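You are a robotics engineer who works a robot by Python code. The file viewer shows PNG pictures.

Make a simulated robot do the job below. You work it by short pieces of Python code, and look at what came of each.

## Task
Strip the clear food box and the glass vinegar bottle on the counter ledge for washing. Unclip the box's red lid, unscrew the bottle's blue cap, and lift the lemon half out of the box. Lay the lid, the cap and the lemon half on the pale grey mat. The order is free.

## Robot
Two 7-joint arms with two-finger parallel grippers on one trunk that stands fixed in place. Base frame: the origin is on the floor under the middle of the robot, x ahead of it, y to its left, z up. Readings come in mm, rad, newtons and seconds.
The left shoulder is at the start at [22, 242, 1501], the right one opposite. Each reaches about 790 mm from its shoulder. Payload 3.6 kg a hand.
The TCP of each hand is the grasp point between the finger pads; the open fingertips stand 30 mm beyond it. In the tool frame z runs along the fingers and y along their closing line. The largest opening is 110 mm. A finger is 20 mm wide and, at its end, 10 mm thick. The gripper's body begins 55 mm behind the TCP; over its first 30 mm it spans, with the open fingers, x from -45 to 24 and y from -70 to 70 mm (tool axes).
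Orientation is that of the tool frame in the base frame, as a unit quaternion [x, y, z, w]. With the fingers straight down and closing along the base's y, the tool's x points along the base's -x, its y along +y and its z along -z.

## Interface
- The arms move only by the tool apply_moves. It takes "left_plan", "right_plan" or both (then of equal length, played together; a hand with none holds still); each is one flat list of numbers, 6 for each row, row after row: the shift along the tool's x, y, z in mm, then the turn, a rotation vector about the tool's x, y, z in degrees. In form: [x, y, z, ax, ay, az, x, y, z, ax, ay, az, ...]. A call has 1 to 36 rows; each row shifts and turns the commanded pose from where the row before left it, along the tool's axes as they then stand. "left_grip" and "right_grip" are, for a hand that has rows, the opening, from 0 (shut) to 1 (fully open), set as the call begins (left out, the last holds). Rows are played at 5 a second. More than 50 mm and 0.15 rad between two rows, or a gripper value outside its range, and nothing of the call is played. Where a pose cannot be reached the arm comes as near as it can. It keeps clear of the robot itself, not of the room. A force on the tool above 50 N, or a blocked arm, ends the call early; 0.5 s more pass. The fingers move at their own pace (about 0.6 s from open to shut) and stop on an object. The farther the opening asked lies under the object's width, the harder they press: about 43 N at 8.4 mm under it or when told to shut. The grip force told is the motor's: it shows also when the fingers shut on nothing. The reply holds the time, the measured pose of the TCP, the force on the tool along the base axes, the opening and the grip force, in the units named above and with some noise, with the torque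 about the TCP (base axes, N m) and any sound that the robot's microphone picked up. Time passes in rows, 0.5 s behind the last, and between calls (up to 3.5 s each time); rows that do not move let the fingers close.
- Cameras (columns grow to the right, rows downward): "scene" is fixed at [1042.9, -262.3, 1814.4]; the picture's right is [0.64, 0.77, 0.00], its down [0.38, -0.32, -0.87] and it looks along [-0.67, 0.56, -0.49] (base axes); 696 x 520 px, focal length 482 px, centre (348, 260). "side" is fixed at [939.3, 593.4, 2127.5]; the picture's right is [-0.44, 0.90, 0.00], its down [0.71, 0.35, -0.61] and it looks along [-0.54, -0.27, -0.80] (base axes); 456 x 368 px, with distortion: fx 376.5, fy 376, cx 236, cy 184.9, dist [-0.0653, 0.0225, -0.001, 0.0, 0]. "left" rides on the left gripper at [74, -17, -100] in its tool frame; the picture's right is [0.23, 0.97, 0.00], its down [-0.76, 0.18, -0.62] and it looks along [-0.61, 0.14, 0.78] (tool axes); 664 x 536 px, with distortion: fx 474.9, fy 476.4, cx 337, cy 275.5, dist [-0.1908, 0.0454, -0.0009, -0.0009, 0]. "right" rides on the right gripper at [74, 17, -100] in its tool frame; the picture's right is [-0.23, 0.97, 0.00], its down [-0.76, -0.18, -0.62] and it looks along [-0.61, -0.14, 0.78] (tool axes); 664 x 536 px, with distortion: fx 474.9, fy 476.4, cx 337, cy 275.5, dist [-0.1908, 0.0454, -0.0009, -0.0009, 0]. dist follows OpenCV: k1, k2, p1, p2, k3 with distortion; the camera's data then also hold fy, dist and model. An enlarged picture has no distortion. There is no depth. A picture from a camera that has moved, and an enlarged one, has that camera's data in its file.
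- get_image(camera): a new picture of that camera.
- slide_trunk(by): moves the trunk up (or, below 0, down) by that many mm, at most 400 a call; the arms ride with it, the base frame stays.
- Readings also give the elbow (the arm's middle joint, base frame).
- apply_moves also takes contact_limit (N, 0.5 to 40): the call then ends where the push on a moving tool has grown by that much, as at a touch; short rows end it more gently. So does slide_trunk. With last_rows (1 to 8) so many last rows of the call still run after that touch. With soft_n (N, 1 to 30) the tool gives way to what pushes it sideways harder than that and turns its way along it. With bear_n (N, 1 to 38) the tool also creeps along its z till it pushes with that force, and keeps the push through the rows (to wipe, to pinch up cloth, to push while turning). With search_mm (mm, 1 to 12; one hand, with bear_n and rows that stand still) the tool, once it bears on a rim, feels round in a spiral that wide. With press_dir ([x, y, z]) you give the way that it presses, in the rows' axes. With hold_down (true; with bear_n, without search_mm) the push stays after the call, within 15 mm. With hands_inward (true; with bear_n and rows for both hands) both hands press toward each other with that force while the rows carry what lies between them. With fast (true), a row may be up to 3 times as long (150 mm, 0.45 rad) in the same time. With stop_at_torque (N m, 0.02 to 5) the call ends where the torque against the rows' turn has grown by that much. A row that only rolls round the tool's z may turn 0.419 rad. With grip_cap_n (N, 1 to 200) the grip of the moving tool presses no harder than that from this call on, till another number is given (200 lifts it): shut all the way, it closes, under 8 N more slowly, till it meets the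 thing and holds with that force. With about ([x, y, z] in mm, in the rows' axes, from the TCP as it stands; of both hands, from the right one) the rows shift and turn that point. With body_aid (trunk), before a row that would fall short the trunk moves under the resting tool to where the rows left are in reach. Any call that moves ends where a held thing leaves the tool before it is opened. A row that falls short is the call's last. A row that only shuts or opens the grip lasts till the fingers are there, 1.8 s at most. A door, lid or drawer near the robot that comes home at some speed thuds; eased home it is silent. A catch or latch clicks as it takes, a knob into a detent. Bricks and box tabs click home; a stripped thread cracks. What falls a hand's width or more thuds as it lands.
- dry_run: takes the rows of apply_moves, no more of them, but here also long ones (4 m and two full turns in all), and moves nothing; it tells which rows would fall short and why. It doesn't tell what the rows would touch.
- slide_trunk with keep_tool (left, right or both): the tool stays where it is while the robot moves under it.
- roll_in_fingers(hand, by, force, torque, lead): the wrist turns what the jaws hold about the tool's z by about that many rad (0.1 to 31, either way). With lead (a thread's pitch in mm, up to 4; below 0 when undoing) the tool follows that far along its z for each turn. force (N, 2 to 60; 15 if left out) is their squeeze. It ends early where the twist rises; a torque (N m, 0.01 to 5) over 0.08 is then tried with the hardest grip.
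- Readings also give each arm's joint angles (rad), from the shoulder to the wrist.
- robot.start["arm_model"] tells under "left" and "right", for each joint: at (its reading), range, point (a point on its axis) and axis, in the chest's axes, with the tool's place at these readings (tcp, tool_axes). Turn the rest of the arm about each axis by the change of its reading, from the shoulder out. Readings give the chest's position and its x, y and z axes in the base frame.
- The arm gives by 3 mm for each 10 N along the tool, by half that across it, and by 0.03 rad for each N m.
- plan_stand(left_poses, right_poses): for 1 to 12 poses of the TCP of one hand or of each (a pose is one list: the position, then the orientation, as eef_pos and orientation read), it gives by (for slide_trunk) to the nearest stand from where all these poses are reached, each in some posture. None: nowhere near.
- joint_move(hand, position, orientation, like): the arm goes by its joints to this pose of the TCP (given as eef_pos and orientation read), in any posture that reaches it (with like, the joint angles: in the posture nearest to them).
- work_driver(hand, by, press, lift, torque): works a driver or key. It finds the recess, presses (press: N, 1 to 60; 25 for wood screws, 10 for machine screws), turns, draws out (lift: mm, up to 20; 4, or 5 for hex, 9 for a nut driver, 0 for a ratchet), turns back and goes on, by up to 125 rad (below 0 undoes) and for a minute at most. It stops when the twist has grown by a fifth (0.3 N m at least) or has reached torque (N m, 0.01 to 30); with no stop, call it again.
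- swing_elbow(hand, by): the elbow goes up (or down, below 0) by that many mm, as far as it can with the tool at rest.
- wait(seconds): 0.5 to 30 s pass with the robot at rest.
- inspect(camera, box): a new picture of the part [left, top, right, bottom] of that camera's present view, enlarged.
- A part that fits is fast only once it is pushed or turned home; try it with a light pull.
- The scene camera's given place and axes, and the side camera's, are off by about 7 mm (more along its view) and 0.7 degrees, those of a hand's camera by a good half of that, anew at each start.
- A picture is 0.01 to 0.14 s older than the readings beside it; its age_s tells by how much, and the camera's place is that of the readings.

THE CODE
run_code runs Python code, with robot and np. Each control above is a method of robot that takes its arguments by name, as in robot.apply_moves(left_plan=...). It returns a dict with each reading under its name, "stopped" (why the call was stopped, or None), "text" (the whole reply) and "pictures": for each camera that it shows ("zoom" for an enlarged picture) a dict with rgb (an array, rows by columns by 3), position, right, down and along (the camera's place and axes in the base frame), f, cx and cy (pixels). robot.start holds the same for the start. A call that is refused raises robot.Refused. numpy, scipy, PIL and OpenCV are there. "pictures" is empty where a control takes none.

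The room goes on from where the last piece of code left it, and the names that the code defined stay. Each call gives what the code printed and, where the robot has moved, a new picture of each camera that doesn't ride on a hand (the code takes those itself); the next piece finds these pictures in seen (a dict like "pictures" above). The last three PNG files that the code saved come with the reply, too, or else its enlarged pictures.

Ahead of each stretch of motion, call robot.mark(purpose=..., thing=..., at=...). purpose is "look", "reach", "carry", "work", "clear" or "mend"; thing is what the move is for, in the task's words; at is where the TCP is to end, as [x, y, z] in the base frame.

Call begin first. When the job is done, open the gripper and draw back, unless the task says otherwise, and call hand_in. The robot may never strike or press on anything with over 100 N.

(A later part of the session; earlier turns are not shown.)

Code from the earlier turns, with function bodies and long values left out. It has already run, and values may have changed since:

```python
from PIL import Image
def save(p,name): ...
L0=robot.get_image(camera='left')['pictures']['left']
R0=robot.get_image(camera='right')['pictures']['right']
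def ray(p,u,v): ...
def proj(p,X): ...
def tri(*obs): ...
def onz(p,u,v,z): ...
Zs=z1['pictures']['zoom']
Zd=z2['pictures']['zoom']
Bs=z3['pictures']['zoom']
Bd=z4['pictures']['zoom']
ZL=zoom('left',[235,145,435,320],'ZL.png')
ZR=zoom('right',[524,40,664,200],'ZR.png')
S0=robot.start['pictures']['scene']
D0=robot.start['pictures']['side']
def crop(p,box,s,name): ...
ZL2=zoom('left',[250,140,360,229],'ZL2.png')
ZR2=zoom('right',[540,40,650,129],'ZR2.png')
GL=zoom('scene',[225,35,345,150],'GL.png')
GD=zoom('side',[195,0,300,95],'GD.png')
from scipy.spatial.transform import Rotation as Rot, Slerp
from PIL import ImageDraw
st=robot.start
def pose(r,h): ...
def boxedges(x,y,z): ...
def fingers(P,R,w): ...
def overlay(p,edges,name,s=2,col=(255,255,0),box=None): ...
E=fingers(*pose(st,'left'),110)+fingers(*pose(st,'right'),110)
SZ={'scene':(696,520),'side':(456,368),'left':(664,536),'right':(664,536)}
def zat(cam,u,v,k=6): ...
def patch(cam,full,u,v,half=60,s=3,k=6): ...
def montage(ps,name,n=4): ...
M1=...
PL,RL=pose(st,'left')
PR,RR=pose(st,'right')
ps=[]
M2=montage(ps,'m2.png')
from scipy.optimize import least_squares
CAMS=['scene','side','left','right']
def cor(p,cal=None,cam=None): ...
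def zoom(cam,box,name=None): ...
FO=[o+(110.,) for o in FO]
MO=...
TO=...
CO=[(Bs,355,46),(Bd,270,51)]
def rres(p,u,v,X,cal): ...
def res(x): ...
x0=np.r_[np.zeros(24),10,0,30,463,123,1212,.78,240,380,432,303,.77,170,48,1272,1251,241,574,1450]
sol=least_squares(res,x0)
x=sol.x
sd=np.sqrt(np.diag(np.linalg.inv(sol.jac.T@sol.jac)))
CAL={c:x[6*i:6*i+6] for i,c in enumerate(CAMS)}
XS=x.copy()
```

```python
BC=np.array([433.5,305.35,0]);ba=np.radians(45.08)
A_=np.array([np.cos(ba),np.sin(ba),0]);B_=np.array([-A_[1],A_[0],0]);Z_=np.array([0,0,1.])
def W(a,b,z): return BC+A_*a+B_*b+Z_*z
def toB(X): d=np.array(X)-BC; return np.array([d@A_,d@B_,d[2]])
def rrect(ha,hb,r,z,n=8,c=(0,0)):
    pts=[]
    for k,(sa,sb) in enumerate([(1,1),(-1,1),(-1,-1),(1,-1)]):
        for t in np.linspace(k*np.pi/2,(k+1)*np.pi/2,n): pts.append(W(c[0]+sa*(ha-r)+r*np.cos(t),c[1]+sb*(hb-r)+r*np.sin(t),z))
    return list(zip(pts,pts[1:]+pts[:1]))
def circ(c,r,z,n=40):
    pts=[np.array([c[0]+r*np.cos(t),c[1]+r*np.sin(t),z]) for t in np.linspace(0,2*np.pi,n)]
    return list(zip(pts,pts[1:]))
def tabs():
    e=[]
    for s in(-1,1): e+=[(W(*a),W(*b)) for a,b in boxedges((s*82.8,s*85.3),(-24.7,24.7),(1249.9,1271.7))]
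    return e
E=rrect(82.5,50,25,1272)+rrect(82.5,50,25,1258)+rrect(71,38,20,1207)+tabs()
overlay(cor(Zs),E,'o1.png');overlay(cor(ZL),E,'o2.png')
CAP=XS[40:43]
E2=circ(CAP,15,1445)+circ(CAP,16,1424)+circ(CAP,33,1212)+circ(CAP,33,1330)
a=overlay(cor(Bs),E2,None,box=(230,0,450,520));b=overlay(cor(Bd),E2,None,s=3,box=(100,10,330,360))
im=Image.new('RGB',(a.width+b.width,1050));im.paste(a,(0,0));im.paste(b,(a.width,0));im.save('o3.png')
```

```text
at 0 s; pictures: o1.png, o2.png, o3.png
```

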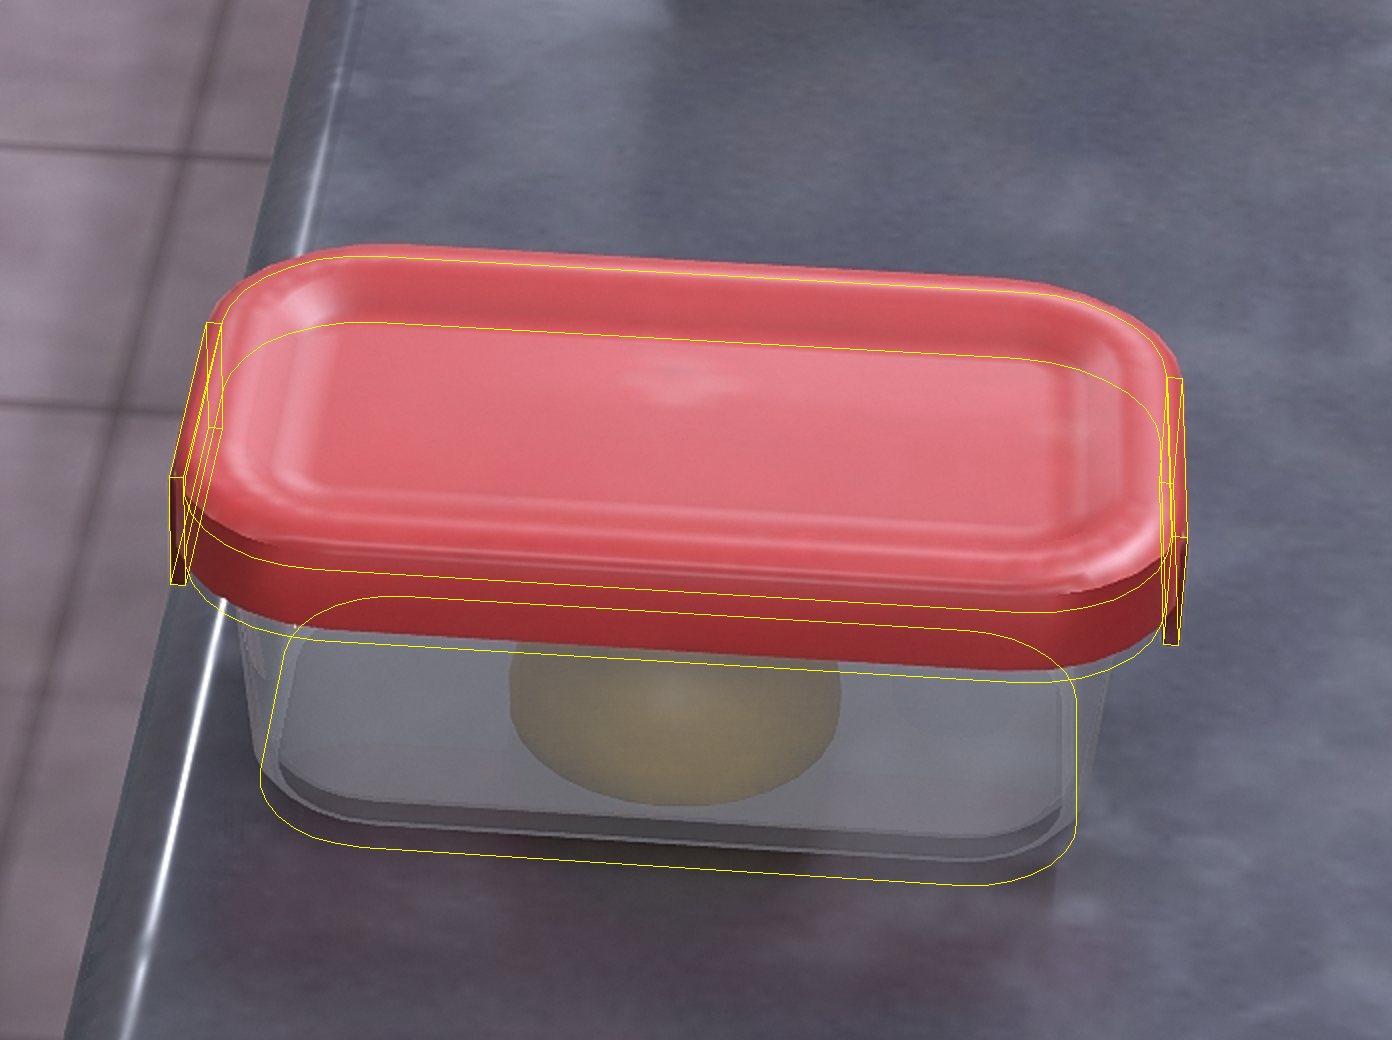

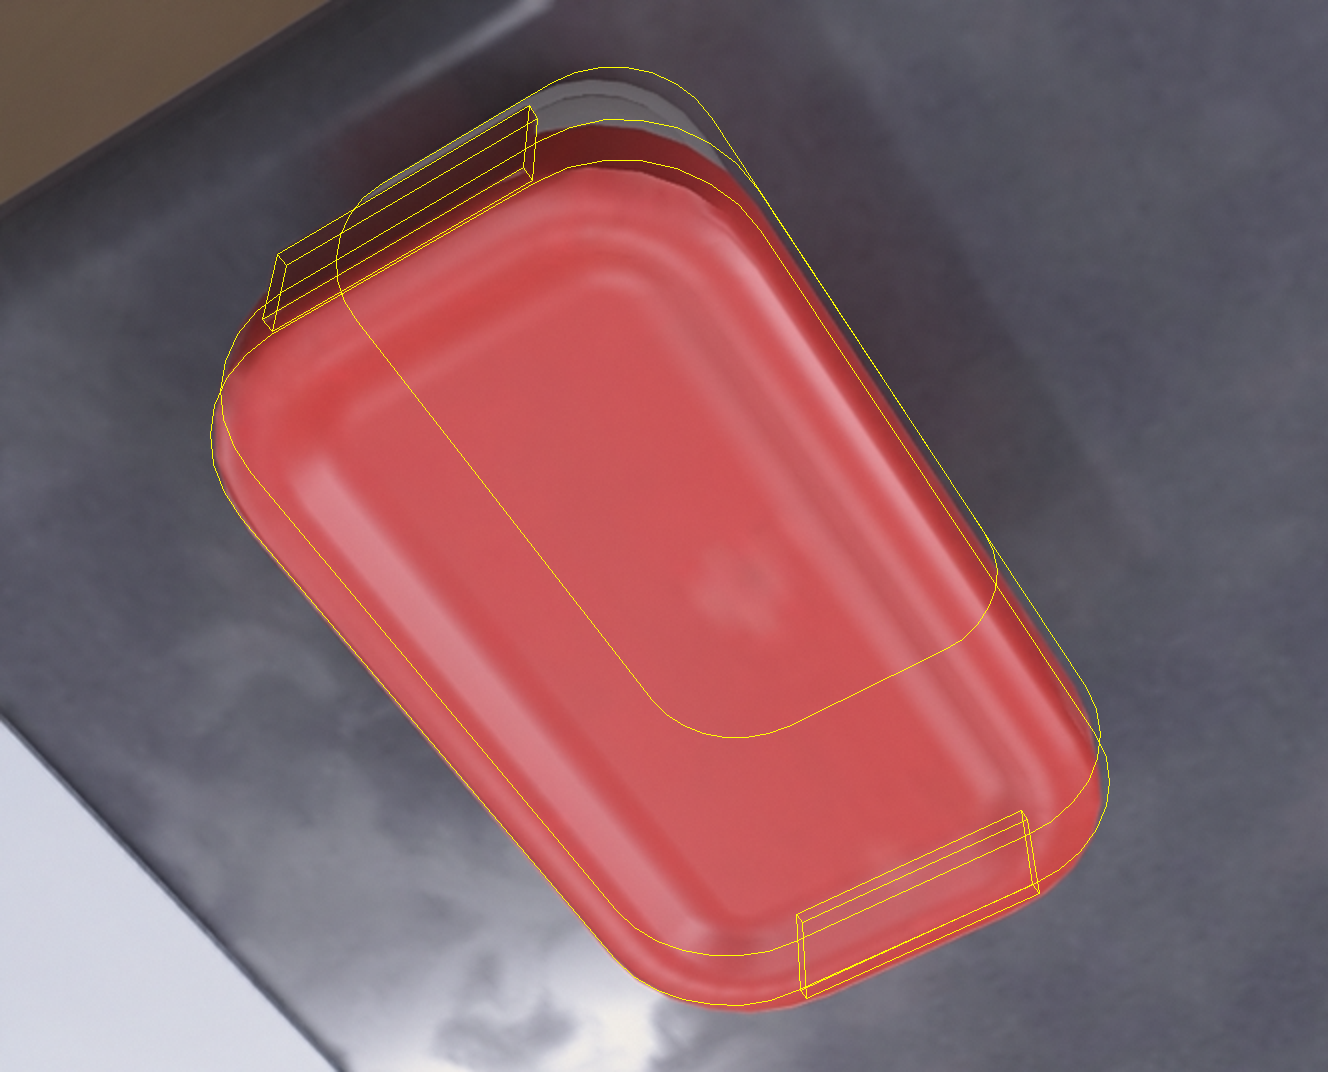

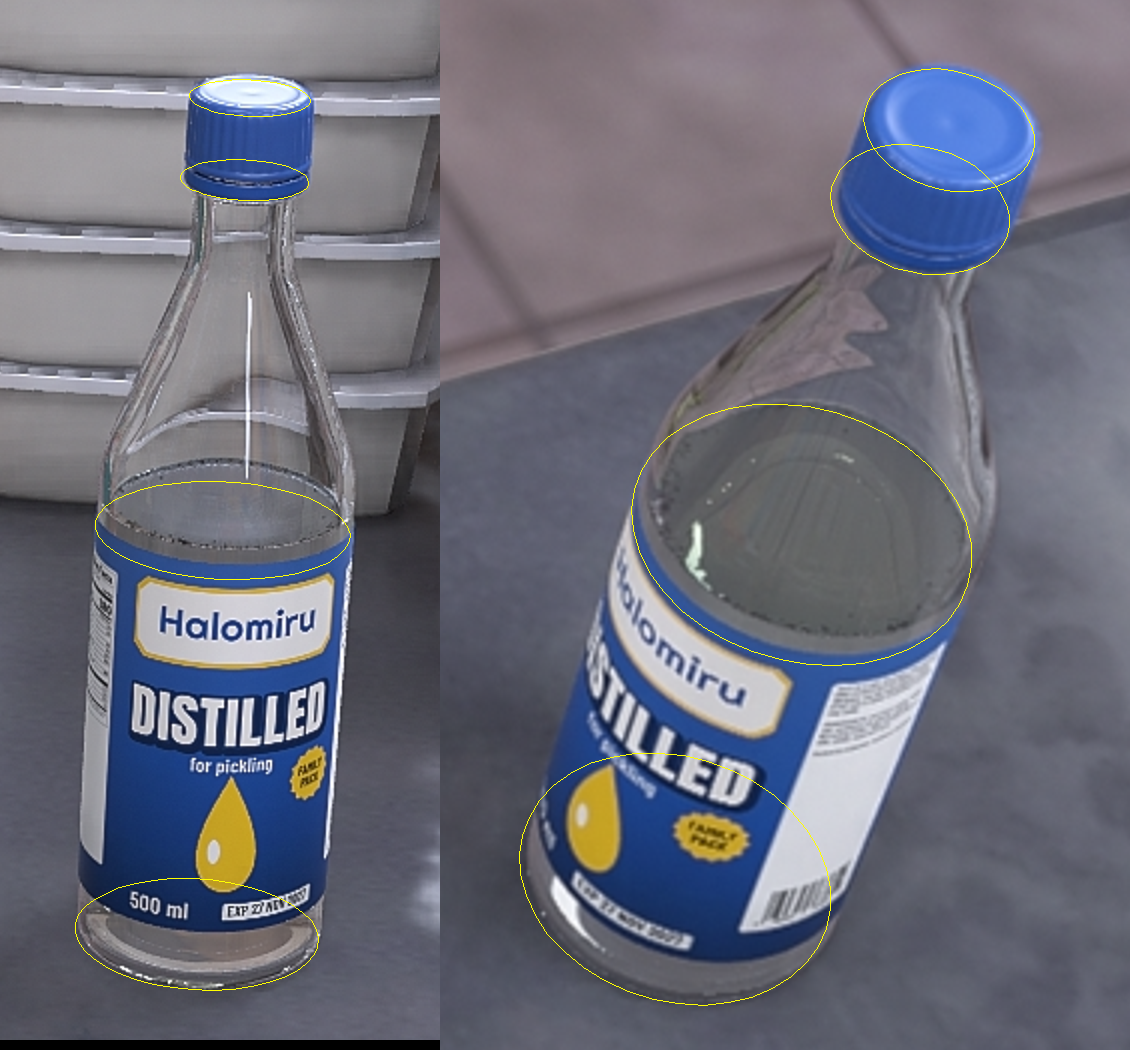

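```python
def boxmodel(): return rrect(83.5,47.5,26,1274.5)+rrect(83.5,47.5,26,1258.5)+rrect(70,33,18,1207.5)+rrect(76.5,40,20,1250)+tabs()
E=boxmodel()+circ(W(0,0,0),29,1211)
overlay(cor(Zs),E,'o1.png');overlay(cor(Zd),E,'o2.png',s=3)
AM=st['arm_model']
CH_P=np.array(st['chest position']);CH_R=np.array(st['chest axes']).T
def fk(h,q,chp=None,chr_=None,full=False):
    chp=CH_P if chp is None else chp;chr_=CH_R if chr_ is None else chr_
    m=AM[h];R=chr_.copy();t=chp.copy();pts=[];axs=[]
    for i in range(7):
        p=np.array(m['point'][i]);a=np.array(m['axis'][i]);a=a/np.linalg.norm(a)
        pts.append(R@p+t);axs.append(R@a)
        th=q[i]-m['at'][i];K=np.array([[0,-a[2],a[1]],[a[2],0,-a[0]],[-a[1],a[0],0]])
        Ri=np.eye(3)+np.sin(th)*K+(1-np.cos(th))*K@K
        t=t+R@(p-Ri@p);R=R@Ri
    P=R@np.array(m['tcp'])+t;RT=R@np.array(m['tool_axes']).T
    return (P,RT,np.array(pts),np.array(axs)) if full else (P,RT)
for h in('left','right'):
    P,RT,pts,axs=fk(h,st[h+'_joint angles'],full=True);print(h,P,st[h+'_eef_pos']);print(RT);print(pts)
    P,RT,pts,axs=fk(h,np.zeros(7),full=True);print('zero',P);print(RT);print(np.c_[pts,axs])
Sc=cor(S0);Dc=cor(D0)
for n,p,u,v in[('stack1 l',Sc,370,198),('stack1 r',Sc,410,201),('stack2 l',Sc,428,217),('stack2 r',Sc,476,220),('edge',Sc,314,358),('edge',Sc,355,180),('faredge',Sc,485,210)]:
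    X=onz(p,u,v,1207);print(n,X,toB(X))
print('mat',toB(XS[27:30]),'bottle',toB(CAP),'robot',toB([0,0,0]),toB([22,242,0]),toB([22,-242,0]))
```

```text
left [ 232.47  258.26 1574.81] [233.8, 258.2, 1573.9]
[[-1. -0. -0.]
 [-0.  1. -0.]
 [ 0. -0. -1.]]
[[  21.77  173.7  1501.95]
 [  21.75  241.8  1501.94]
 [  52.77  323.48 1535.41]
 [ 140.56  500.   1633.92]
 [ 181.18  431.96 1689.31]
 [ 232.52  258.7  1764.81]
 [ 232.49  258.62 1709.81]]
zero [ 17.53 241.97 711.9 ]
[[-1.   -0.   -0.01]
 [-0.    1.    0.  ]
 [ 0.01  0.   -1.  ]]
[[  21.77  173.7  1501.95    0.     -1.      0.  ]
 [  21.74  241.8  1501.96    1.      0.     -0.01]
 [  21.21  241.82 1408.41    0.01   -0.      1.  ]
 [  49.18  241.91 1189.79    0.     -1.     -0.  ]
 [  19.57  241.96 1097.75    0.01   -0.      1.  ]
 [  18.54  242.02  901.91    0.     -0.87    0.5 ]
 [  18.27  241.98  846.91    0.01   -0.      1.  ]]
right [ 282.94   22.1  1596.97] [285.2, 20.9, 1595.7]
[[-1. -0. -0.]
 [-0.  1. -0.]
 [ 0. -0. -1.]]
[[  21.84 -173.6  1501.92]
 [  21.85 -241.6  1501.93]
 [  92.86 -254.09 1561.57]
 [ 258.75 -254.72 1706.66]
 [ 281.81 -169.02 1744.85]
 [ 283.69   22.26 1786.97]
 [ 283.47   22.16 1731.97]]
zero [  17.62 -241.34  711.9 ]
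[[-1.   -0.   -0.01]
 [-0.    1.    0.  ]
 [ 0.01  0.   -1.  ]]
[[  21.84 -173.6  1501.92    0.     -1.      0.  ]
 [  21.86 -241.6  1501.91   -1.     -0.      0.01]
 [  21.43 -241.6  1408.34   -0.01    0.     -1.  ]
 [  49.38 -241.56 1189.74    0.     -1.     -0.  ]
 [  19.76 -241.5  1097.78   -0.01    0.     -1.  ]
 [  18.61 -241.45  901.9    -0.     -0.87   -0.5 ]
 [  18.35 -241.41  846.9    -0.01    0.     -1.  ]]
stack1 l [ -56.3  757.4 1207. ] [ -25.76  666.03 1207.  ]
stack1 r [  44.4  843.  1207. ] [ 105.96  655.16 1207.  ]
stack2 l [ 167.9  793.2 1207. ] [ 157.9   532.55 1207.  ]
stack2 r [ 273.2  890.6 1207. ] [ 301.22  526.76 1207.  ]
edge [ 470.8  142.4 1207. ] [ -89.05 -141.47 1207.  ]
edge [-219.4  831.  1207. ] [ -88.82  833.49 1207.  ]
faredge [ 243.6  975.3 1207. ] [ 340.3   607.53 1207.  ]
mat [-105.07 -150.25 1210.1 ] bottle [  55.87  330.46 1446.47] robot [-522.32   91.35    0.  ] [-335.43  246.65    0.  ] [-678.14  -95.11    0.  ]
at 0 s; pictures: o1.png, o2.png
```

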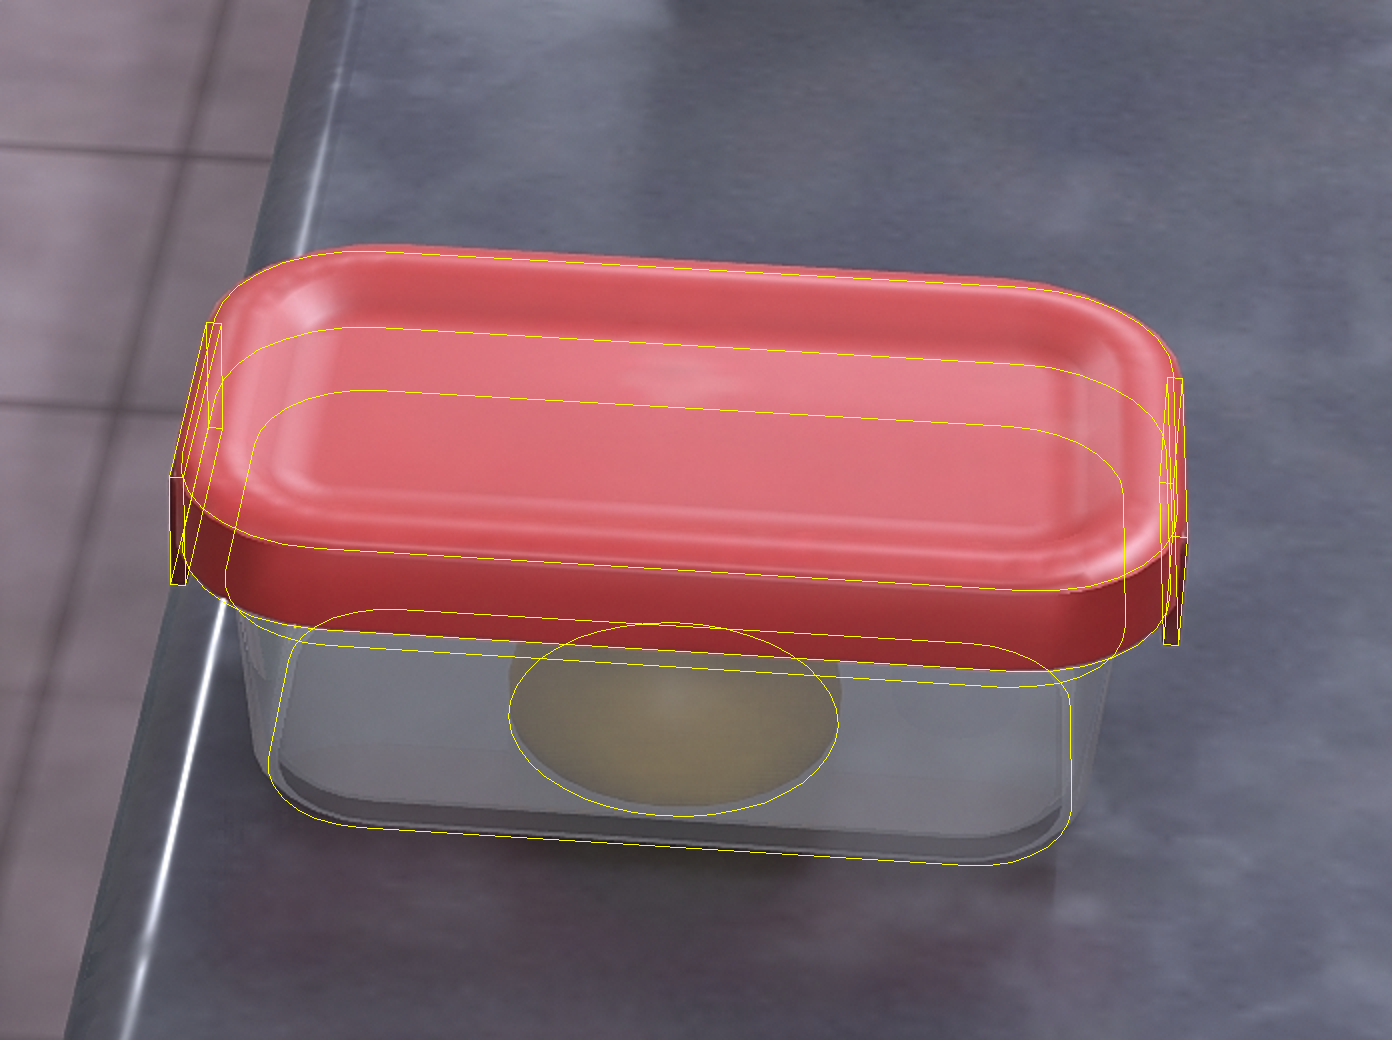

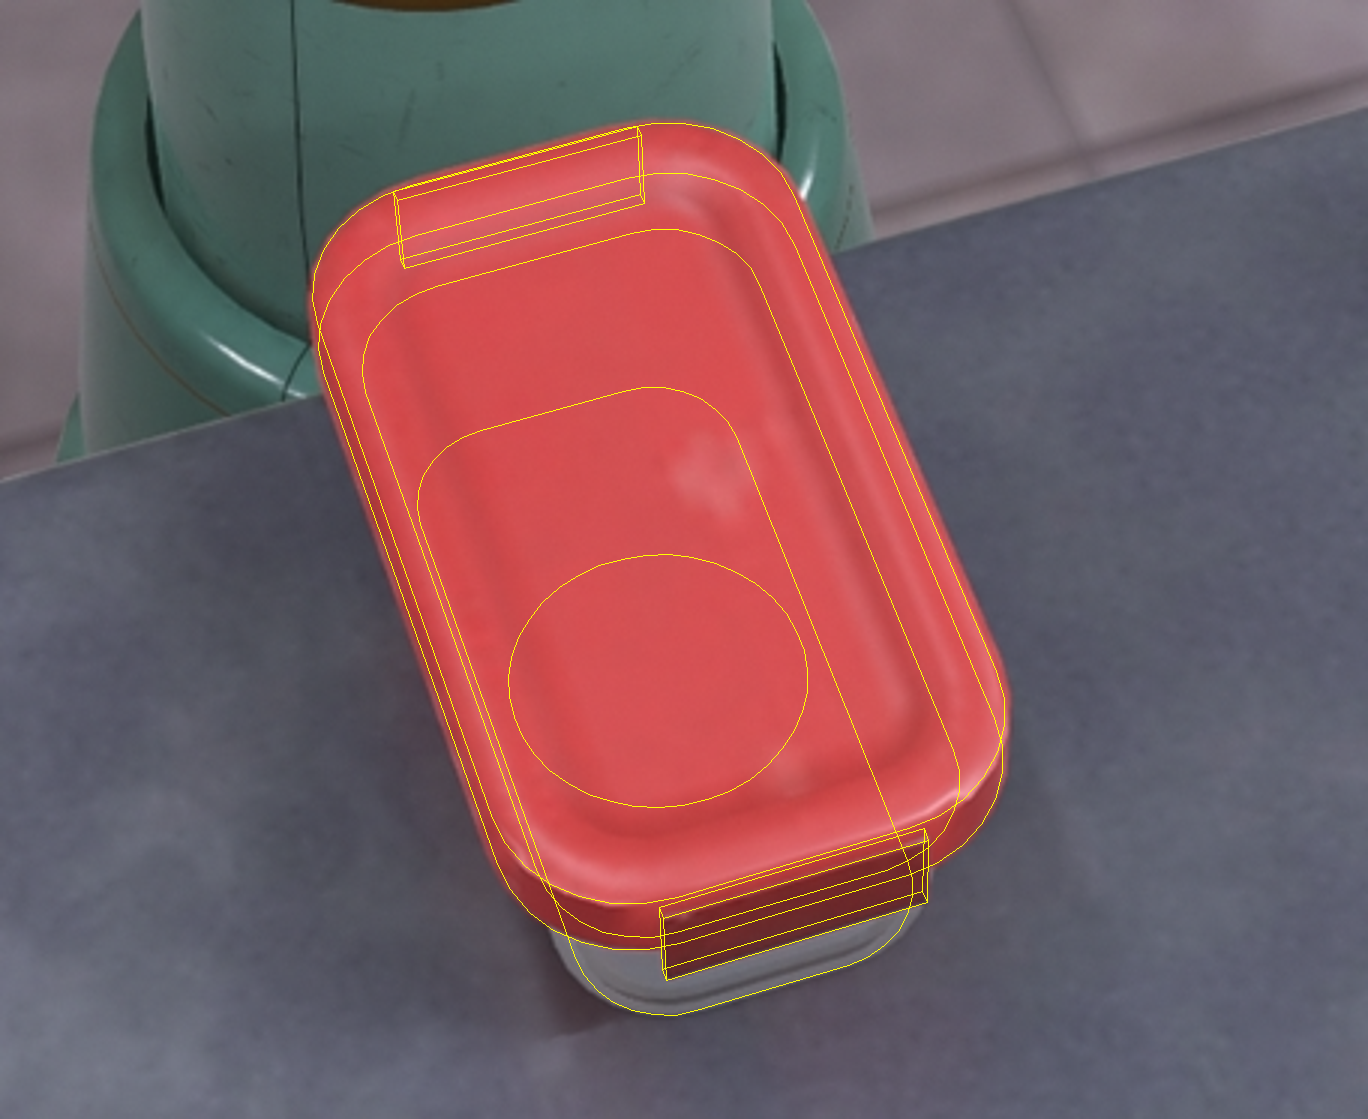

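```python
def Rtool(az,phi):
    # fingers lean phi deg from straight down toward azimuth az; camera on the side opposite to az
    a=np.array([np.cos(np.radians(az)),np.sin(np.radians(az)),0]);y=np.cross(Z_,a);f=np.radians(phi)
    z=a*np.sin(f)-Z_*np.cos(f);return np.array([np.cross(y,z),y,z]).T
AZ=45.08
CUR={h:pose(st,h) for h in('left','right')};Q={h:np.array(st[h+'_joint angles']) for h in CUR}
def rows_from(start,poses):
    P,R=start;out=[]
    for P2,R2 in poses:
        out+=list(R.T@(P2-P))+list(np.degrees(Rot.from_matrix(R.T@R2).as_rotvec()));P,R=P2,R2
    return [float(v) for v in out]
def dense(start,wps,blend=0.35):
    pts=[start]+list(wps)
    L=[max(np.linalg.norm(b[0]-a[0]),330*Rot.from_matrix(a[1].T@b[1]).magnitude(),1e-3) for a,b in zip(pts,pts[1:])]
    def mix(a,b,t): return (a[0]+(b[0]-a[0])*t,a[1]@Rot.from_rotvec(t*Rot.from_matrix(a[1].T@b[1]).as_rotvec()).as_matrix())
    out=[pts[0]];prev=pts[0]
    for i in range(1,len(pts)):
        if i<len(pts)-1:
            r=blend*min(L[i-1],L[i]);e=mix(pts[i],pts[i-1],r/L[i-1]);s=mix(pts[i],pts[i+1],r/L[i])
            out+=[mix(prev,e,t) for t in np.linspace(0,1,21)[1:]]
            out+=[mix(mix(e,pts[i],t),mix(pts[i],s,t),t) for t in np.linspace(0,1,21)[1:]];prev=s
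        else: out+=[mix(prev,pts[i],t) for t in np.linspace(0,1,21)[1:]]
    s=np.r_[0,np.cumsum([max(np.linalg.norm(b[0]-a[0]),330*Rot.from_matrix(a[1].T@b[1]).magnitude(),1e-6) for a,b in zip(out,out[1:])])]
    return out,s,mix
def prof(n,ramp=2.5):
    k=np.arange(n)+0.5;v=np.minimum(1,np.minimum(k,n-k)/ramp);return np.cumsum(v)/v.sum()
def nrows(start,wps,step,ramp=2.5,blend=0.45):
    S=dense(start,wps,blend)[1][-1];n=1
    while S*np.diff(np.r_[0,prof(n,ramp)]).max()>step:n+=1
    return n
def path(start,wps,n,ramp=2.5,blend=0.45):
    out,s,mix=dense(start,wps,blend);res_=[]
    for u in prof(n,ramp)*s[-1]:
        i=min(max(np.searchsorted(s,u),1),len(s)-1);res_.append(mix(out[i-1],out[i],(u-s[i-1])/(s[i]-s[i-1])))
    return res_
def ik(h,q,P,R,it=30):
    q=q.copy();rg=np.array(AM[h]['range'])
    for _ in range(it):
        p,r,pts,axs=fk(h,q,full=True);e=np.r_[(P-p)/300,Rot.from_matrix(R@r.T).as_rotvec()]
        if np.linalg.norm(e)<1e-4:break
        J=np.r_[np.cross(axs,p-pts).T/300,axs.T]
        q=np.clip(q+J.T@np.linalg.solve(J@J.T+1e-3*np.eye(6),e),rg[:,0]+.02,rg[:,1]-.02)
    return q,np.linalg.norm(e)*300,pts
def sim(h,wps,q=None,start=None,show=True):
    q=Q[h] if q is None else q;start=start or CUR[h]
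    for w in wps:
        worst=0
        for P,R in path(start,[w],15): q,e,pts=ik(h,q,P,R);worst=max(worst,e)
        start=w
        if show:print(h,w[0],'q',q,'err %.1f/%.1f'%(e,worst),'elbow',pts[3].round(),'wrist',pts[5].round())
    return q
def tabpose(end,phi,a,z,b=0):
    # the fingertip's corner next to the box stands at (end*a, b, z)
    R=Rtool(AZ,-end*phi);return (W(end*a,b,z)-R@np.array([10.*end,0,30]),R)
def tippose(R,X,d=30): return (np.array(X,float)-R[:,2]*d,R)
Lhold=tippose(Rtool(AZ,-15),W(25,0,1266),18)
Lfar=tabpose(1,27,80,1249.5)
Rnear=tabpose(-1,45,79.5,1252.5)
Rlid=tippose(Rtool(AZ,42),W(0,0,1266),26)
Rmat=tippose(Rtool(AZ-8,42),W(15,-312,1222),26)
sim('left',[Lhold,Lfar]);sim('right',[Rnear,Rlid,Rmat])
d=robot.dry_run(left_plan=rows_from(CUR['left'],[Lhold,Lfar,(Lfar[0]+A_*20+Z_*20,Lfar[1])]),right_plan=rows_from(CUR['right'],[Rnear,Rlid,Rmat]))
print(d)
```

```text
left [ 454.44  326.35 1283.39] q [ 1.58  0.95 -1.69  1.47 -1.89  1.85 -2.44] err 0.0/0.0 elbow [ 227.  479. 1499.] wrist [ 489.  361. 1467.]
left [ 505.9   377.95 1271.69] q [ 1.6   0.67 -1.95  0.71 -1.65  2.08 -2.98] err 25.8/25.8 elbow [ 284.  414. 1497.] wrist [ 567.  439. 1441.]
right [ 357.39  229.03 1266.64] q [ 1.6  -0.26 -1.91  1.61 -2.73  1.16 -1.97] err 0.0/0.0 elbow [ 316. -134. 1498.] wrist [ 263.  134. 1401.]
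right [ 421.22  293.03 1285.32] q [ 1.41 -0.38 -1.65  1.07 -2.58  1.15 -2.52] err 42.7/42.7 elbow [ 296.  -98. 1453.] wrist [ 355.  183. 1422.]
right [ 651.14   85.17 1241.32] q [ 1.45 -0.21 -1.93  0.5  -1.57  0.66 -2.98] err 68.7/68.7 elbow [ 318. -150. 1453.] wrist [ 549.    8. 1383.]
{'stopped': None, 'text': 'left hand would fall short: row 2, 3 (row 2: joint 7 at its end (1 is at the shoulder); short by 4.0 mm and 0.017 rad; another posture of the arm reaches the last pose; with body_aid the robot looks for a place from which the rows are in reach)\nright hand would fall short: row 2, 3 (row 2: joint 2 at its end (1 is at the shoulder); short by 10.0 mm and 0.0 rad; another posture of the arm reaches the last pose; with body_aid the robot looks for a place from which the rows are in reach)', 'left hand would fall short': 'row 2, 3 (row 2: joint 7 at its end (1 is at the shoulder); short by 4.0 mm and 0.017 rad; another posture of the arm reaches the last pose; with body_aid the robot looks for a place from which the rows are in reach)', 'right hand would fall short': 'row 2, 3 (row 2: joint 2 at its end (1 is at the shoulder); short by 10.0 mm and 0.0 rad; another posture of the arm reaches the last pose; with body_aid the robot looks for a place from which the rows are in reach)', 'pictures': {}}
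at 0 s; pictures: scene, side
```

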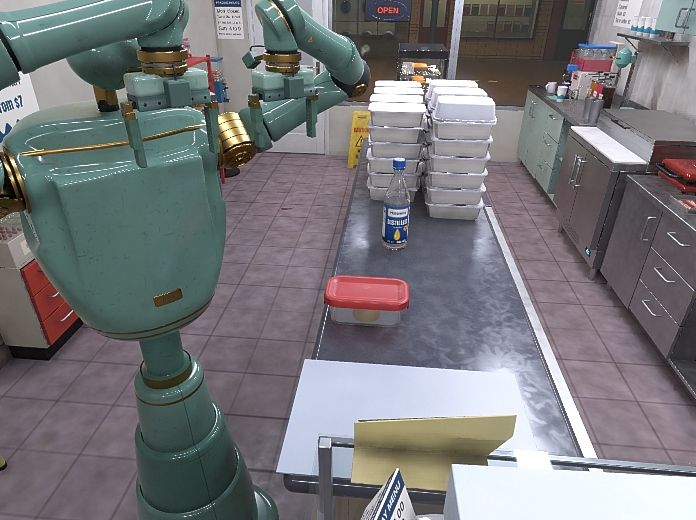

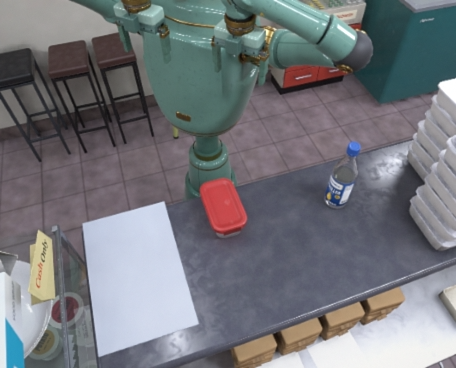

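```python
FLIP=np.diag([-1.,-1,1])
def flip(p): return (p[0],p[1]@FLIP)
def ik(h,q,P,R,it=40):
    q=q.copy();rg=np.array(AM[h]['range'])
    for k in range(it):
        p,r,pts,axs=fk(h,q,full=True);e=np.r_[(P-p)/300,Rot.from_matrix(R@r.T).as_rotvec()]
        if np.linalg.norm(e)<1e-4 and k>6:break
        J=np.r_[np.cross(axs,p-pts).T/300,axs.T];Ji=J.T@np.linalg.inv(J@J.T+1e-4*np.eye(6))
        g=np.maximum(0,rg[:,0]+.25-q)-np.maximum(0,q-rg[:,1]+.25)
        dq=Ji@e+(np.eye(7)-Ji@J)@g*(1.0 if k<it-8 else 0)
        q=np.clip(q+dq*min(1,.2/max(abs(dq).max(),1e-9)),rg[:,0]+.01,rg[:,1]-.01)
    return q,np.linalg.norm(e)*300,pts
def dry(**k):
    return robot.dry_run(**{h+'_plan':rows_from(CUR[h],w) for h,w in k.items()})['text']
Lhold=flip(tippose(Rtool(AZ,-15),W(15,0,1266),18));Lfar=flip(tabpose(1,27,80,1249.5));Lfar2=(Lfar[0]+A_*20+Z_*20,Lfar[1])
sim('left',[Lhold,Lfar,Lfar2]);print(dry(left=[Lhold,Lfar,Lfar2]))
for phi,a in[(45,-15),(50,-10),(50,-20),(55,-20)]:
    Rlid=tippose(Rtool(AZ,phi),W(a,0,1266),24)
    Rup=(Rlid[0]+Z_*40,Rlid[1])
    Rmat=tippose(Rtool(AZ,phi),W(5+a,-312,1222),24)
    print(phi,a);sim('right',[Rnear,Rlid,Rup,Rmat]);print(dry(right=[Rnear,Rlid,Rup,Rmat]))
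```

```text
left [ 447.38  319.27 1283.39] q [ 1.88  0.9  -2.14  1.52 -1.57  1.59 -2.99] err 753.2/753.2 elbow [ 230.  471. 1550.] wrist [ 482.  354. 1467.]
left [ 505.9   377.95 1271.69] q [ 1.62  0.66 -2.03  0.71 -1.57  2.05  0.07] err 0.0/926.0 elbow [ 285.  412. 1502.] wrist [ 567.  439. 1441.]
left [ 520.02  392.11 1291.69] q [ 1.61  0.53 -2.11  0.41 -1.6   2.23 -0.18] err 0.0/0.0 elbow [ 304.  379. 1497.] wrist [ 581.  453. 1461.]
left hand would fall short: row 1, 2, 3 (row 1: joint 7 at its end (1 is at the shoulder); short by 340.0 mm and 2.182 rad; another posture of the arm reaches the last pose; with body_aid the robot looks for a place from which the rows are in reach)
45 -15
right [ 357.39  229.03 1266.64] q [ 1.65 -0.28 -1.95  1.61 -2.69  1.12 -1.91] err 0.0/0.0 elbow [ 314. -129. 1512.] wrist [ 263.  134. 1401.]
right [ 410.92  282.71 1282.97] q [ 1.44 -0.38 -1.73  1.21 -2.64  1.12 -2.36] err 0.0/0.0 elbow [ 297.  -98. 1460.] wrist [ 316.  188. 1417.]
right [ 410.92  282.71 1322.97] q [ 1.49 -0.37 -1.64  1.24 -2.62  1.21 -2.43] err 0.0/0.0 elbow [ 301. -101. 1476.] wrist [ 316.  188. 1457.]
right [ 635.38   65.94 1238.97] q [ 1.47 -0.02 -1.93  0.8  -1.57  0.53 -2.99] err 69.6/69.6 elbow [ 331. -209. 1460.] wrist [ 541.  -29. 1373.]
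right hand would fall short: row 4 (row 4: joint 7 at its end (1 is at the shoulder); short by 20.0 mm and 0.0 rad; another posture of the arm reaches the last pose; with body_aid the robot looks for a place from which the rows are in reach)
50 -10
right [ 357.39  229.03 1266.64] q [ 1.65 -0.28 -1.95  1.61 -2.69  1.12 -1.91] err 0.0/0.0 elbow [ 314. -129. 1512.] wrist [ 263.  134. 1401.]
right [ 413.46  285.25 1281.43] q [ 1.51 -0.39 -1.85  1.24 -2.68  1.   -2.13] err 0.0/0.0 elbow [ 299.  -98. 1476.] wrist [ 311.  182. 1404.]
right [ 413.46  285.25 1321.43] q [ 1.55 -0.37 -1.75  1.28 -2.65  1.08 -2.23] err 0.0/0.0 elbow [ 303. -103. 1491.] wrist [ 311.  182. 1444.]
right [ 637.91   68.48 1237.43] q [ 1.47 -0.   -1.97  0.84 -1.57  0.38 -2.99] err 38.3/38.3 elbow [ 331. -215. 1458.] wrist [ 535.  -35. 1360.]
every row is in reach
50 -20
right [ 357.39  229.03 1266.64] q [ 1.65 -0.28 -1.95  1.61 -2.69  1.12 -1.91] err 0.0/0.0 elbow [ 314. -129. 1512.] wrist [ 263.  134. 1401.]
right [ 406.4   278.17 1281.43] q [ 1.54 -0.37 -1.87  1.3  -2.68  1.01 -2.07] err 0.0/0.0 elbow [ 302. -103. 1484.] wrist [ 304.  175. 1404.]
right [ 406.4   278.17 1321.43] q [ 1.58 -0.35 -1.77  1.34 -2.65  1.09 -2.18] err 0.0/0.0 elbow [ 306. -109. 1498.] wrist [ 304.  175. 1444.]
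right [ 630.85   61.4  1237.43] q [ 1.53  0.02 -2.08  0.93 -1.57  0.32 -2.98] err 0.0/0.0 elbow [ 333. -224. 1473.] wrist [ 528.  -42. 1360.]
every row is in reach
55 -20
right [ 357.39  229.03 1266.64] q [ 1.65 -0.28 -1.95  1.61 -2.69  1.12 -1.91] err 0.0/0.0 elbow [ 314. -129. 1512.] wrist [ 263.  134. 1401.]
right [ 405.5   277.27 1279.77] q [ 1.63 -0.39 -2.01  1.35 -2.78  0.93 -1.78] err 1.0/1.0 elbow [ 300.  -98. 1506.] wrist [ 296.  167. 1389.]
right [ 405.5   277.27 1319.77] q [ 1.69 -0.36 -1.92  1.4  -2.71  0.98 -1.89] err 0.0/0.7 elbow [ 303. -106. 1524.] wrist [ 296.  167. 1429.]
right [ 629.95   60.5  1235.77] q [ 1.62 -0.03 -2.36  0.98 -2.21  0.03 -1.95] err 0.0/0.0 elbow [ 334. -213. 1495.] wrist [ 520.  -50. 1345.]
every row is in reach
at 0 s; pictures: scene, side
```

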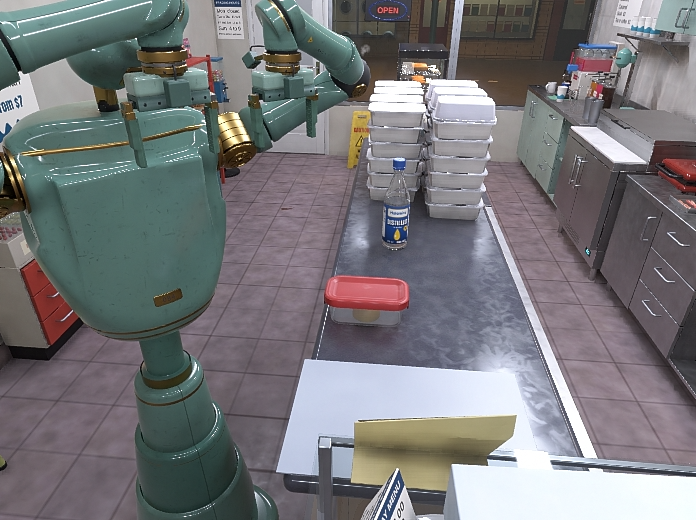

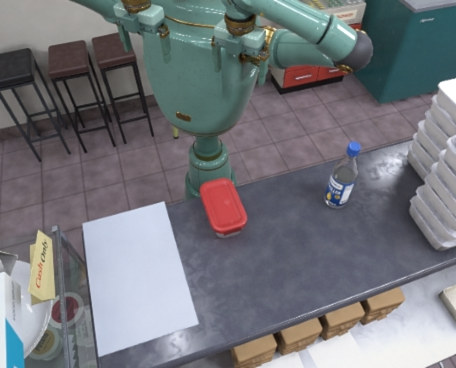

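```python
Lhold=tippose(Rtool(AZ,-15),W(15,0,1266),18)
for phi,phi2 in[(27,21),(25,19),(23,17),(21,15)]:
    Lfar=tabpose(1,phi,80.5,1249);Lfar2=tabpose(1,phi2,98,1268)
    print(phi);sim('left',[Lhold,Lfar,Lfar2]);print(dry(left=[Lhold,Lfar,Lfar2]))
mid=(np.array([340,300,1480.]),Rtool(112,0))
for phi in(27,30,32):
    w=[mid,flip(Lhold),flip(tabpose(1,phi,88,1255)),flip(tabpose(1,phi,80,1250)),flip(tabpose(1,phi-4,98,1268))]
    print(phi);sim('left',w);print(dry(left=w))
```

```text
27
left [ 447.38  319.27 1283.39] q [ 1.66  0.95 -1.81  1.52 -1.8   1.77 -2.38] err 0.0/0.0 elbow [ 225.  480. 1513.] wrist [ 482.  354. 1467.]
left [ 506.25  378.3  1271.19] q [ 1.62  0.65 -2.03  0.7  -1.57  2.05 -2.99] err 24.1/24.1 elbow [ 285.  411. 1501.] wrist [ 567.  439. 1440.]
left [ 516.88  388.97 1292.42] q [ 1.7   0.68 -2.08  0.77 -1.57  1.97 -2.99] err 2.2/23.7 elbow [ 281.  417. 1521.] wrist [ 565.  437. 1470.]
left hand would fall short: row 2 (row 2: joint 7 at its end (1 is at the shoulder); short by 4.0 mm and 0.017 rad; another posture of the arm reaches the last pose; with body_aid the robot looks for a place from which the rows are in reach)
25
left [ 447.38  319.27 1283.39] q [ 1.66  0.95 -1.81  1.52 -1.8   1.77 -2.38] err 0.0/0.0 elbow [ 225.  480. 1513.] wrist [ 482.  354. 1467.]
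left [ 505.69  377.75 1271.96] q [ 1.64  0.69 -2.01  0.78 -1.58  1.99 -2.99] err 1.9/1.9 elbow [ 280.  420. 1505.] wrist [ 562.  435. 1444.]
left [ 516.27  388.35 1293.11] q [ 1.72  0.7  -2.07  0.84 -1.58  1.92 -2.93] err 0.0/1.6 elbow [ 275.  424. 1525.] wrist [ 560.  432. 1473.]
every row is in reach
23
left [ 447.38  319.27 1283.39] q [ 1.66  0.95 -1.81  1.52 -1.8   1.77 -2.38] err 0.0/0.0 elbow [ 225.  480. 1513.] wrist [ 482.  354. 1467.]
left [ 505.12  377.17 1272.71] q [ 1.64  0.72 -1.97  0.85 -1.63  1.95 -2.93] err 0.0/0.0 elbow [ 274.  428. 1506.] wrist [ 558.  430. 1448.]
left [ 515.65  387.73 1293.77] q [ 1.74  0.73 -2.07  0.91 -1.59  1.87 -2.87] err 0.0/0.0 elbow [ 270.  431. 1529.] wrist [ 555.  427. 1475.]
every row is in reach
21
left [ 447.38  319.27 1283.39] q [ 1.66  0.95 -1.81  1.52 -1.8   1.77 -2.38] err 0.0/0.0 elbow [ 225.  480. 1513.] wrist [ 482.  354. 1467.]
left [ 504.53  376.57 1273.42] q [ 1.64  0.75 -1.94  0.92 -1.66  1.92 -2.87] err 0.0/0.0 elbow [ 269.  434. 1508.] wrist [ 553.  425. 1451.]
left [ 515.    387.08 1294.39] q [ 1.75  0.75 -2.06  0.97 -1.62  1.83 -2.81] err 0.0/0.0 elbow [ 266.  436. 1532.] wrist [ 550.  422. 1478.]
every row is in reach
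27
left [ 340.  300. 1480.] q [ 2.07  1.12 -1.58  2.04 -2.05  2.36 -1.1 ] err 0.0/0.0 elbow [ 164.  511. 1578.] wrist [ 340.  300. 1670.]
left [ 447.38  319.27 1283.39] q [ 1.38  0.96 -1.39  1.52 -2.1   2.01  0.68] err 0.0/0.0 elbow [ 222.  480. 1467.] wrist [ 482.  354. 1467.]
left [ 511.55  383.62 1277.19] q [ 1.49  0.65 -1.6   0.62 -2.04  2.27 -0.05] err 0.0/0.0 elbow [ 287.  406. 1477.] wrist [ 573.  445. 1446.]
left [ 505.9   377.95 1272.19] q [ 1.47  0.69 -1.57  0.71 -2.03  2.24  0.03] err 0.0/0.0 elbow [ 280.  417. 1473.] wrist [ 567.  439. 1441.]
left [ 517.48  389.56 1291.71] q [ 1.52  0.68 -1.59  0.69 -2.07  2.23  0.02] err 0.0/0.0 elbow [ 282.  415. 1486.] wrist [ 570.  442. 1467.]
every row is in reach
30
left [ 340.  300. 1480.] q [ 2.07  1.12 -1.58  2.04 -2.05  2.36 -1.1 ] err 0.0/0.0 elbow [ 164.  511. 1578.] wrist [ 340.  300. 1670.]
left [ 447.38  319.27 1283.39] q [ 1.38  0.96 -1.39  1.52 -2.1   2.01  0.68] err 0.0/0.0 elbow [ 222.  480. 1467.] wrist [ 482.  354. 1467.]
left [ 512.35  384.42 1275.98] q [ 1.49  0.56 -1.67  0.42 -2.03  2.37 -0.22] err 0.0/0.0 elbow [ 300.  382. 1474.] wrist [ 580.  452. 1441.]
left [ 506.7   378.75 1270.98] q [ 1.47  0.62 -1.62  0.57 -2.02  2.31 -0.1 ] err 0.0/0.0 elbow [ 290.  401. 1472.] wrist [ 574.  446. 1436.]
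left [ 518.33  390.42 1290.58] q [ 1.52  0.61 -1.64  0.53 -2.05  2.31 -0.11] err 0.0/0.0 elbow [ 294.  397. 1485.] wrist [ 577.  449. 1461.]
every row is in reach
32
left [ 340.  300. 1480.] q [ 2.07  1.12 -1.58  2.04 -2.05  2.36 -1.1 ] err 0.0/0.0 elbow [ 164.  511. 1578.] wrist [ 340.  300. 1670.]
left [ 447.38  319.27 1283.39] q [ 1.38  0.96 -1.39  1.52 -2.1   2.01  0.68] err 0.0/0.0 elbow [ 222.  480. 1467.] wrist [ 482.  354. 1467.]
left [ 512.85  384.92 1275.14] q [ 1.5   0.46 -1.94  0.21 -1.83  2.43 -0.38] err 11.6/11.6 elbow [ 319.  329. 1458.] wrist [ 583.  447. 1437.]
left [ 507.2   379.26 1270.14] q [ 1.59  0.52 -2.25  0.43 -1.42  2.23 -0.19] err 0.0/5.8 elbow [ 304.  377. 1487.] wrist [ 578.  451. 1431.]
left [ 518.88  390.97 1289.79] q [ 1.62  0.5  -2.28  0.36 -1.45  2.25 -0.23] err 0.0/0.0 elbow [ 307.  371. 1495.] wrist [ 582.  454. 1458.]
every row is in reach
at 0 s; pictures: scene, side
```

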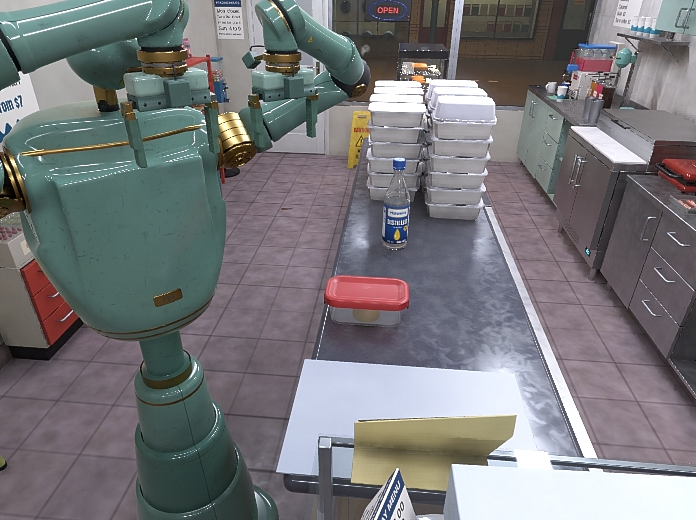

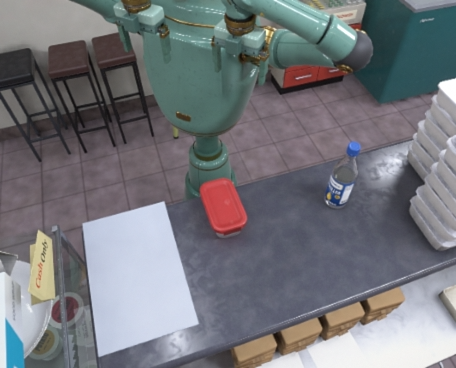

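```python
from scipy.spatial import cKDTree
def grid(x,y,z,d=10): return np.array(np.meshgrid(*[np.linspace(a,b,max(2,int(abs(b-a)/d)+1)) for a,b in(x,y,z)])).reshape(3,-1).T
def handpts(h,w=110):
    p=[grid((-10,10),(s*w/2,s*(w/2+15)),(-70,30)) for s in(-1,1)]+[grid((-26,26),(-62,62),(-105,-55)),grid((-45,-24),(-20,20),(-105,-55))]
    c=grid((-45,45),(-45,45),(-235,-105));p.append(c[np.hypot(c[:,0],c[:,1])<=46])
    c=grid((-28,28),(-28,28),(-28,28),7);p.append(c[np.linalg.norm(c,axis=1)<=28.5]+[84,-19 if h=='left' else 19,-113])
    return np.vstack(p)
def hh(pl,pr,wl=110,wr=110):
    a=handpts('left',wl);b=handpts('right',wr)
    return np.array([cKDTree(a@l[1].T+l[0]).query(b@r[1].T+r[0])[0].min() for l,r in zip(pl,pr)]).round()
LAST=st
def upd(r,show=True):
    global LAST,CH_P,CH_R
    LAST=r
    for h in CUR:
        if h+'_eef_pos' in r: CUR[h]=pose(r,h);Q[h]=np.array(r[h+'_joint angles'])
    if 'chest position' in r: CH_P=np.array(r['chest position']);CH_R=np.array(r['chest axes']).T
    if show: print(r['text'])
    return r
def move(left=None,right=None,step=42,n=None,ramp=2.5,blend=0.45,hold=0,lw=None,rw=None,start=None,**k):
    w={h:v for h,v in(('left',left),('right',right)) if v is not None};S={**CUR,**(start or {})}
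    n=n or max(nrows(S[h],v,step,ramp,blend) for h,v in w.items() if len(v))
    for h,v in w.items(): k[h+'_plan']=(rows_from(S[h],path(S[h],v,n,ramp,blend)) if len(v) else [0.]*6*n)+[0.]*6*hold
    if lw is not None:k['left_grip']=lw/110
    if rw is not None:k['right_grip']=rw/110
    return upd(robot.apply_moves(**k))
def sh(p,d): return (p[0]+np.array(d,float),p[1])
def back(p,d): return (p[0]-p[1][:,2]*d,p[1])
def mark(purpose,thing,p): robot.mark(purpose=purpose,thing=thing,at=[float(round(v,1)) for v in p[0]])
def err(h,p): return (CUR[h][0]-p[0]).round(1),np.degrees(Rot.from_matrix(p[1].T@CUR[h][1]).as_rotvec()).round(2)
Lhold=tippose(Rtool(AZ,-15),W(0,0,1266),18)
Rnear=tabpose(-1,45,79.5,1252.5)
Lw=[back(Lhold,110),back(Lhold,45)];Rw=[sh(Rnear,-A_*55+Z_*40),sh(Rnear,-A_*20)]
n=max(nrows(CUR['left'],Lw,42),nrows(CUR['right'],Rw,42))
cl=hh(path(CUR['left'],Lw,n),path(CUR['right'],Rw,n),110,70);print(n,cl)
t=dry(left=path(CUR['left'],Lw,n),right=path(CUR['right'],Rw,n));print(t)
if cl.min()>30 and t.startswith('every'):
    mark('reach',"the box's red lid",Lw[-1])
    r=move(left=Lw,right=Rw,rw=64)
    print(err('left',Lw[-1]),err('right',Rw[-1]))
```

```text
13 [105. 101.  91.  84.  83.  92. 109. 130. 151. 160. 136. 116. 110.]
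every row is in reach
t: 3.1
left_eef_pos: [445.0, 317.4, 1328.5]
left_orientation: [-0.379, 0.916, -0.049, -0.119]
left_force: [-0.3, -0.1, 0.0]
left_wrist_torque: [0.02, -0.01, -0.01]
left_width: 109.8
left_gripper_force: 0.1
left_joint angles: [1.709, 0.97, -1.73, 1.553, -1.864, 1.922, -2.409]
left_elbow: [220.4, 483.0, 1523.7]
right_eef_pos: [342.0, 216.9, 1268.4]
right_orientation: [-0.353, 0.854, 0.148, 0.352]
right_force: [-0.2, -0.1, 0.0]
right_wrist_torque: [0.02, 0.0, 0.0]
right_width: 63.9
right_gripper_force: 0.0
right_joint angles: [1.62, -0.243, -1.915, 1.707, -2.763, 1.211, -1.923]
right_elbow: [317.4, -139.0, 1503.7]
left joints allow a turn about the tool's z of: [0.524, -5.934]
right joints allow a turn about the tool's z of: [5.061, -1.571]
trunk travel left (down, up): [-615.0, 148.0]
chest position: [2.3, 0.4, 1501.6]
chest axes: [[1.0, 0.0, -0.0059], [0.0, 1.0, -0.0002], [0.0059, 0.0002, 1.0]]
(array([-0. ,  0.5,  1.6]), array([-0.06, -0.21,  0.12])) (array([-1.3,  2. ,  1.8]), array([-0.13,  0.1 ,  0.22]))
at 3 s; pictures: scene, side
```

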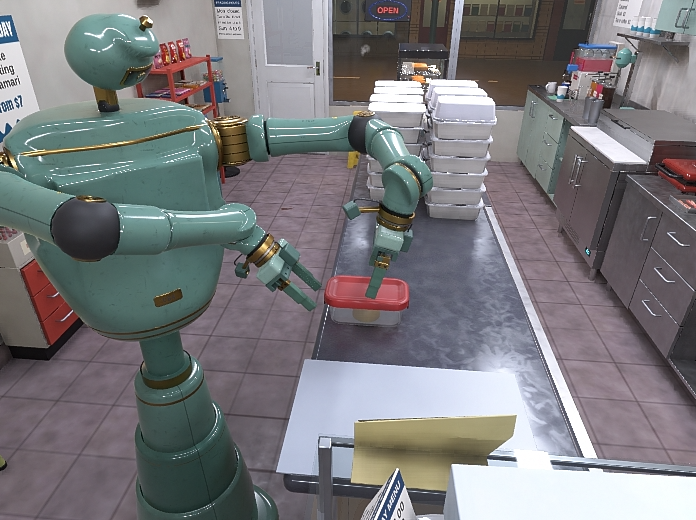

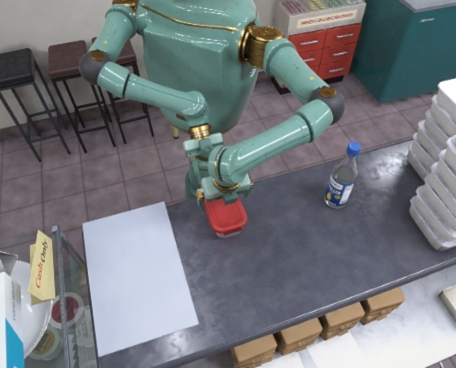

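```python
def img(cam):
    p=robot.get_image(camera=cam)['pictures'][cam];p['cam']=cam;return p
def fing(h): return fingers(*CUR[h],LAST[h+'_width']+1.7)
R1=img('right');L1=img('left');S1=zoom('scene',[285,255,401,342])
overlay(cor(R1),boxmodel()+fing('right')+fing('left'),'o1.png');overlay(cor(L1),boxmodel()+fing('left')+fing('right'),'o2.png');overlay(cor(S1),tabs()+fing('right')+fing('left'),'o3.png')
```

```text
at 3 s; pictures: o1.png, o2.png, o3.png
```

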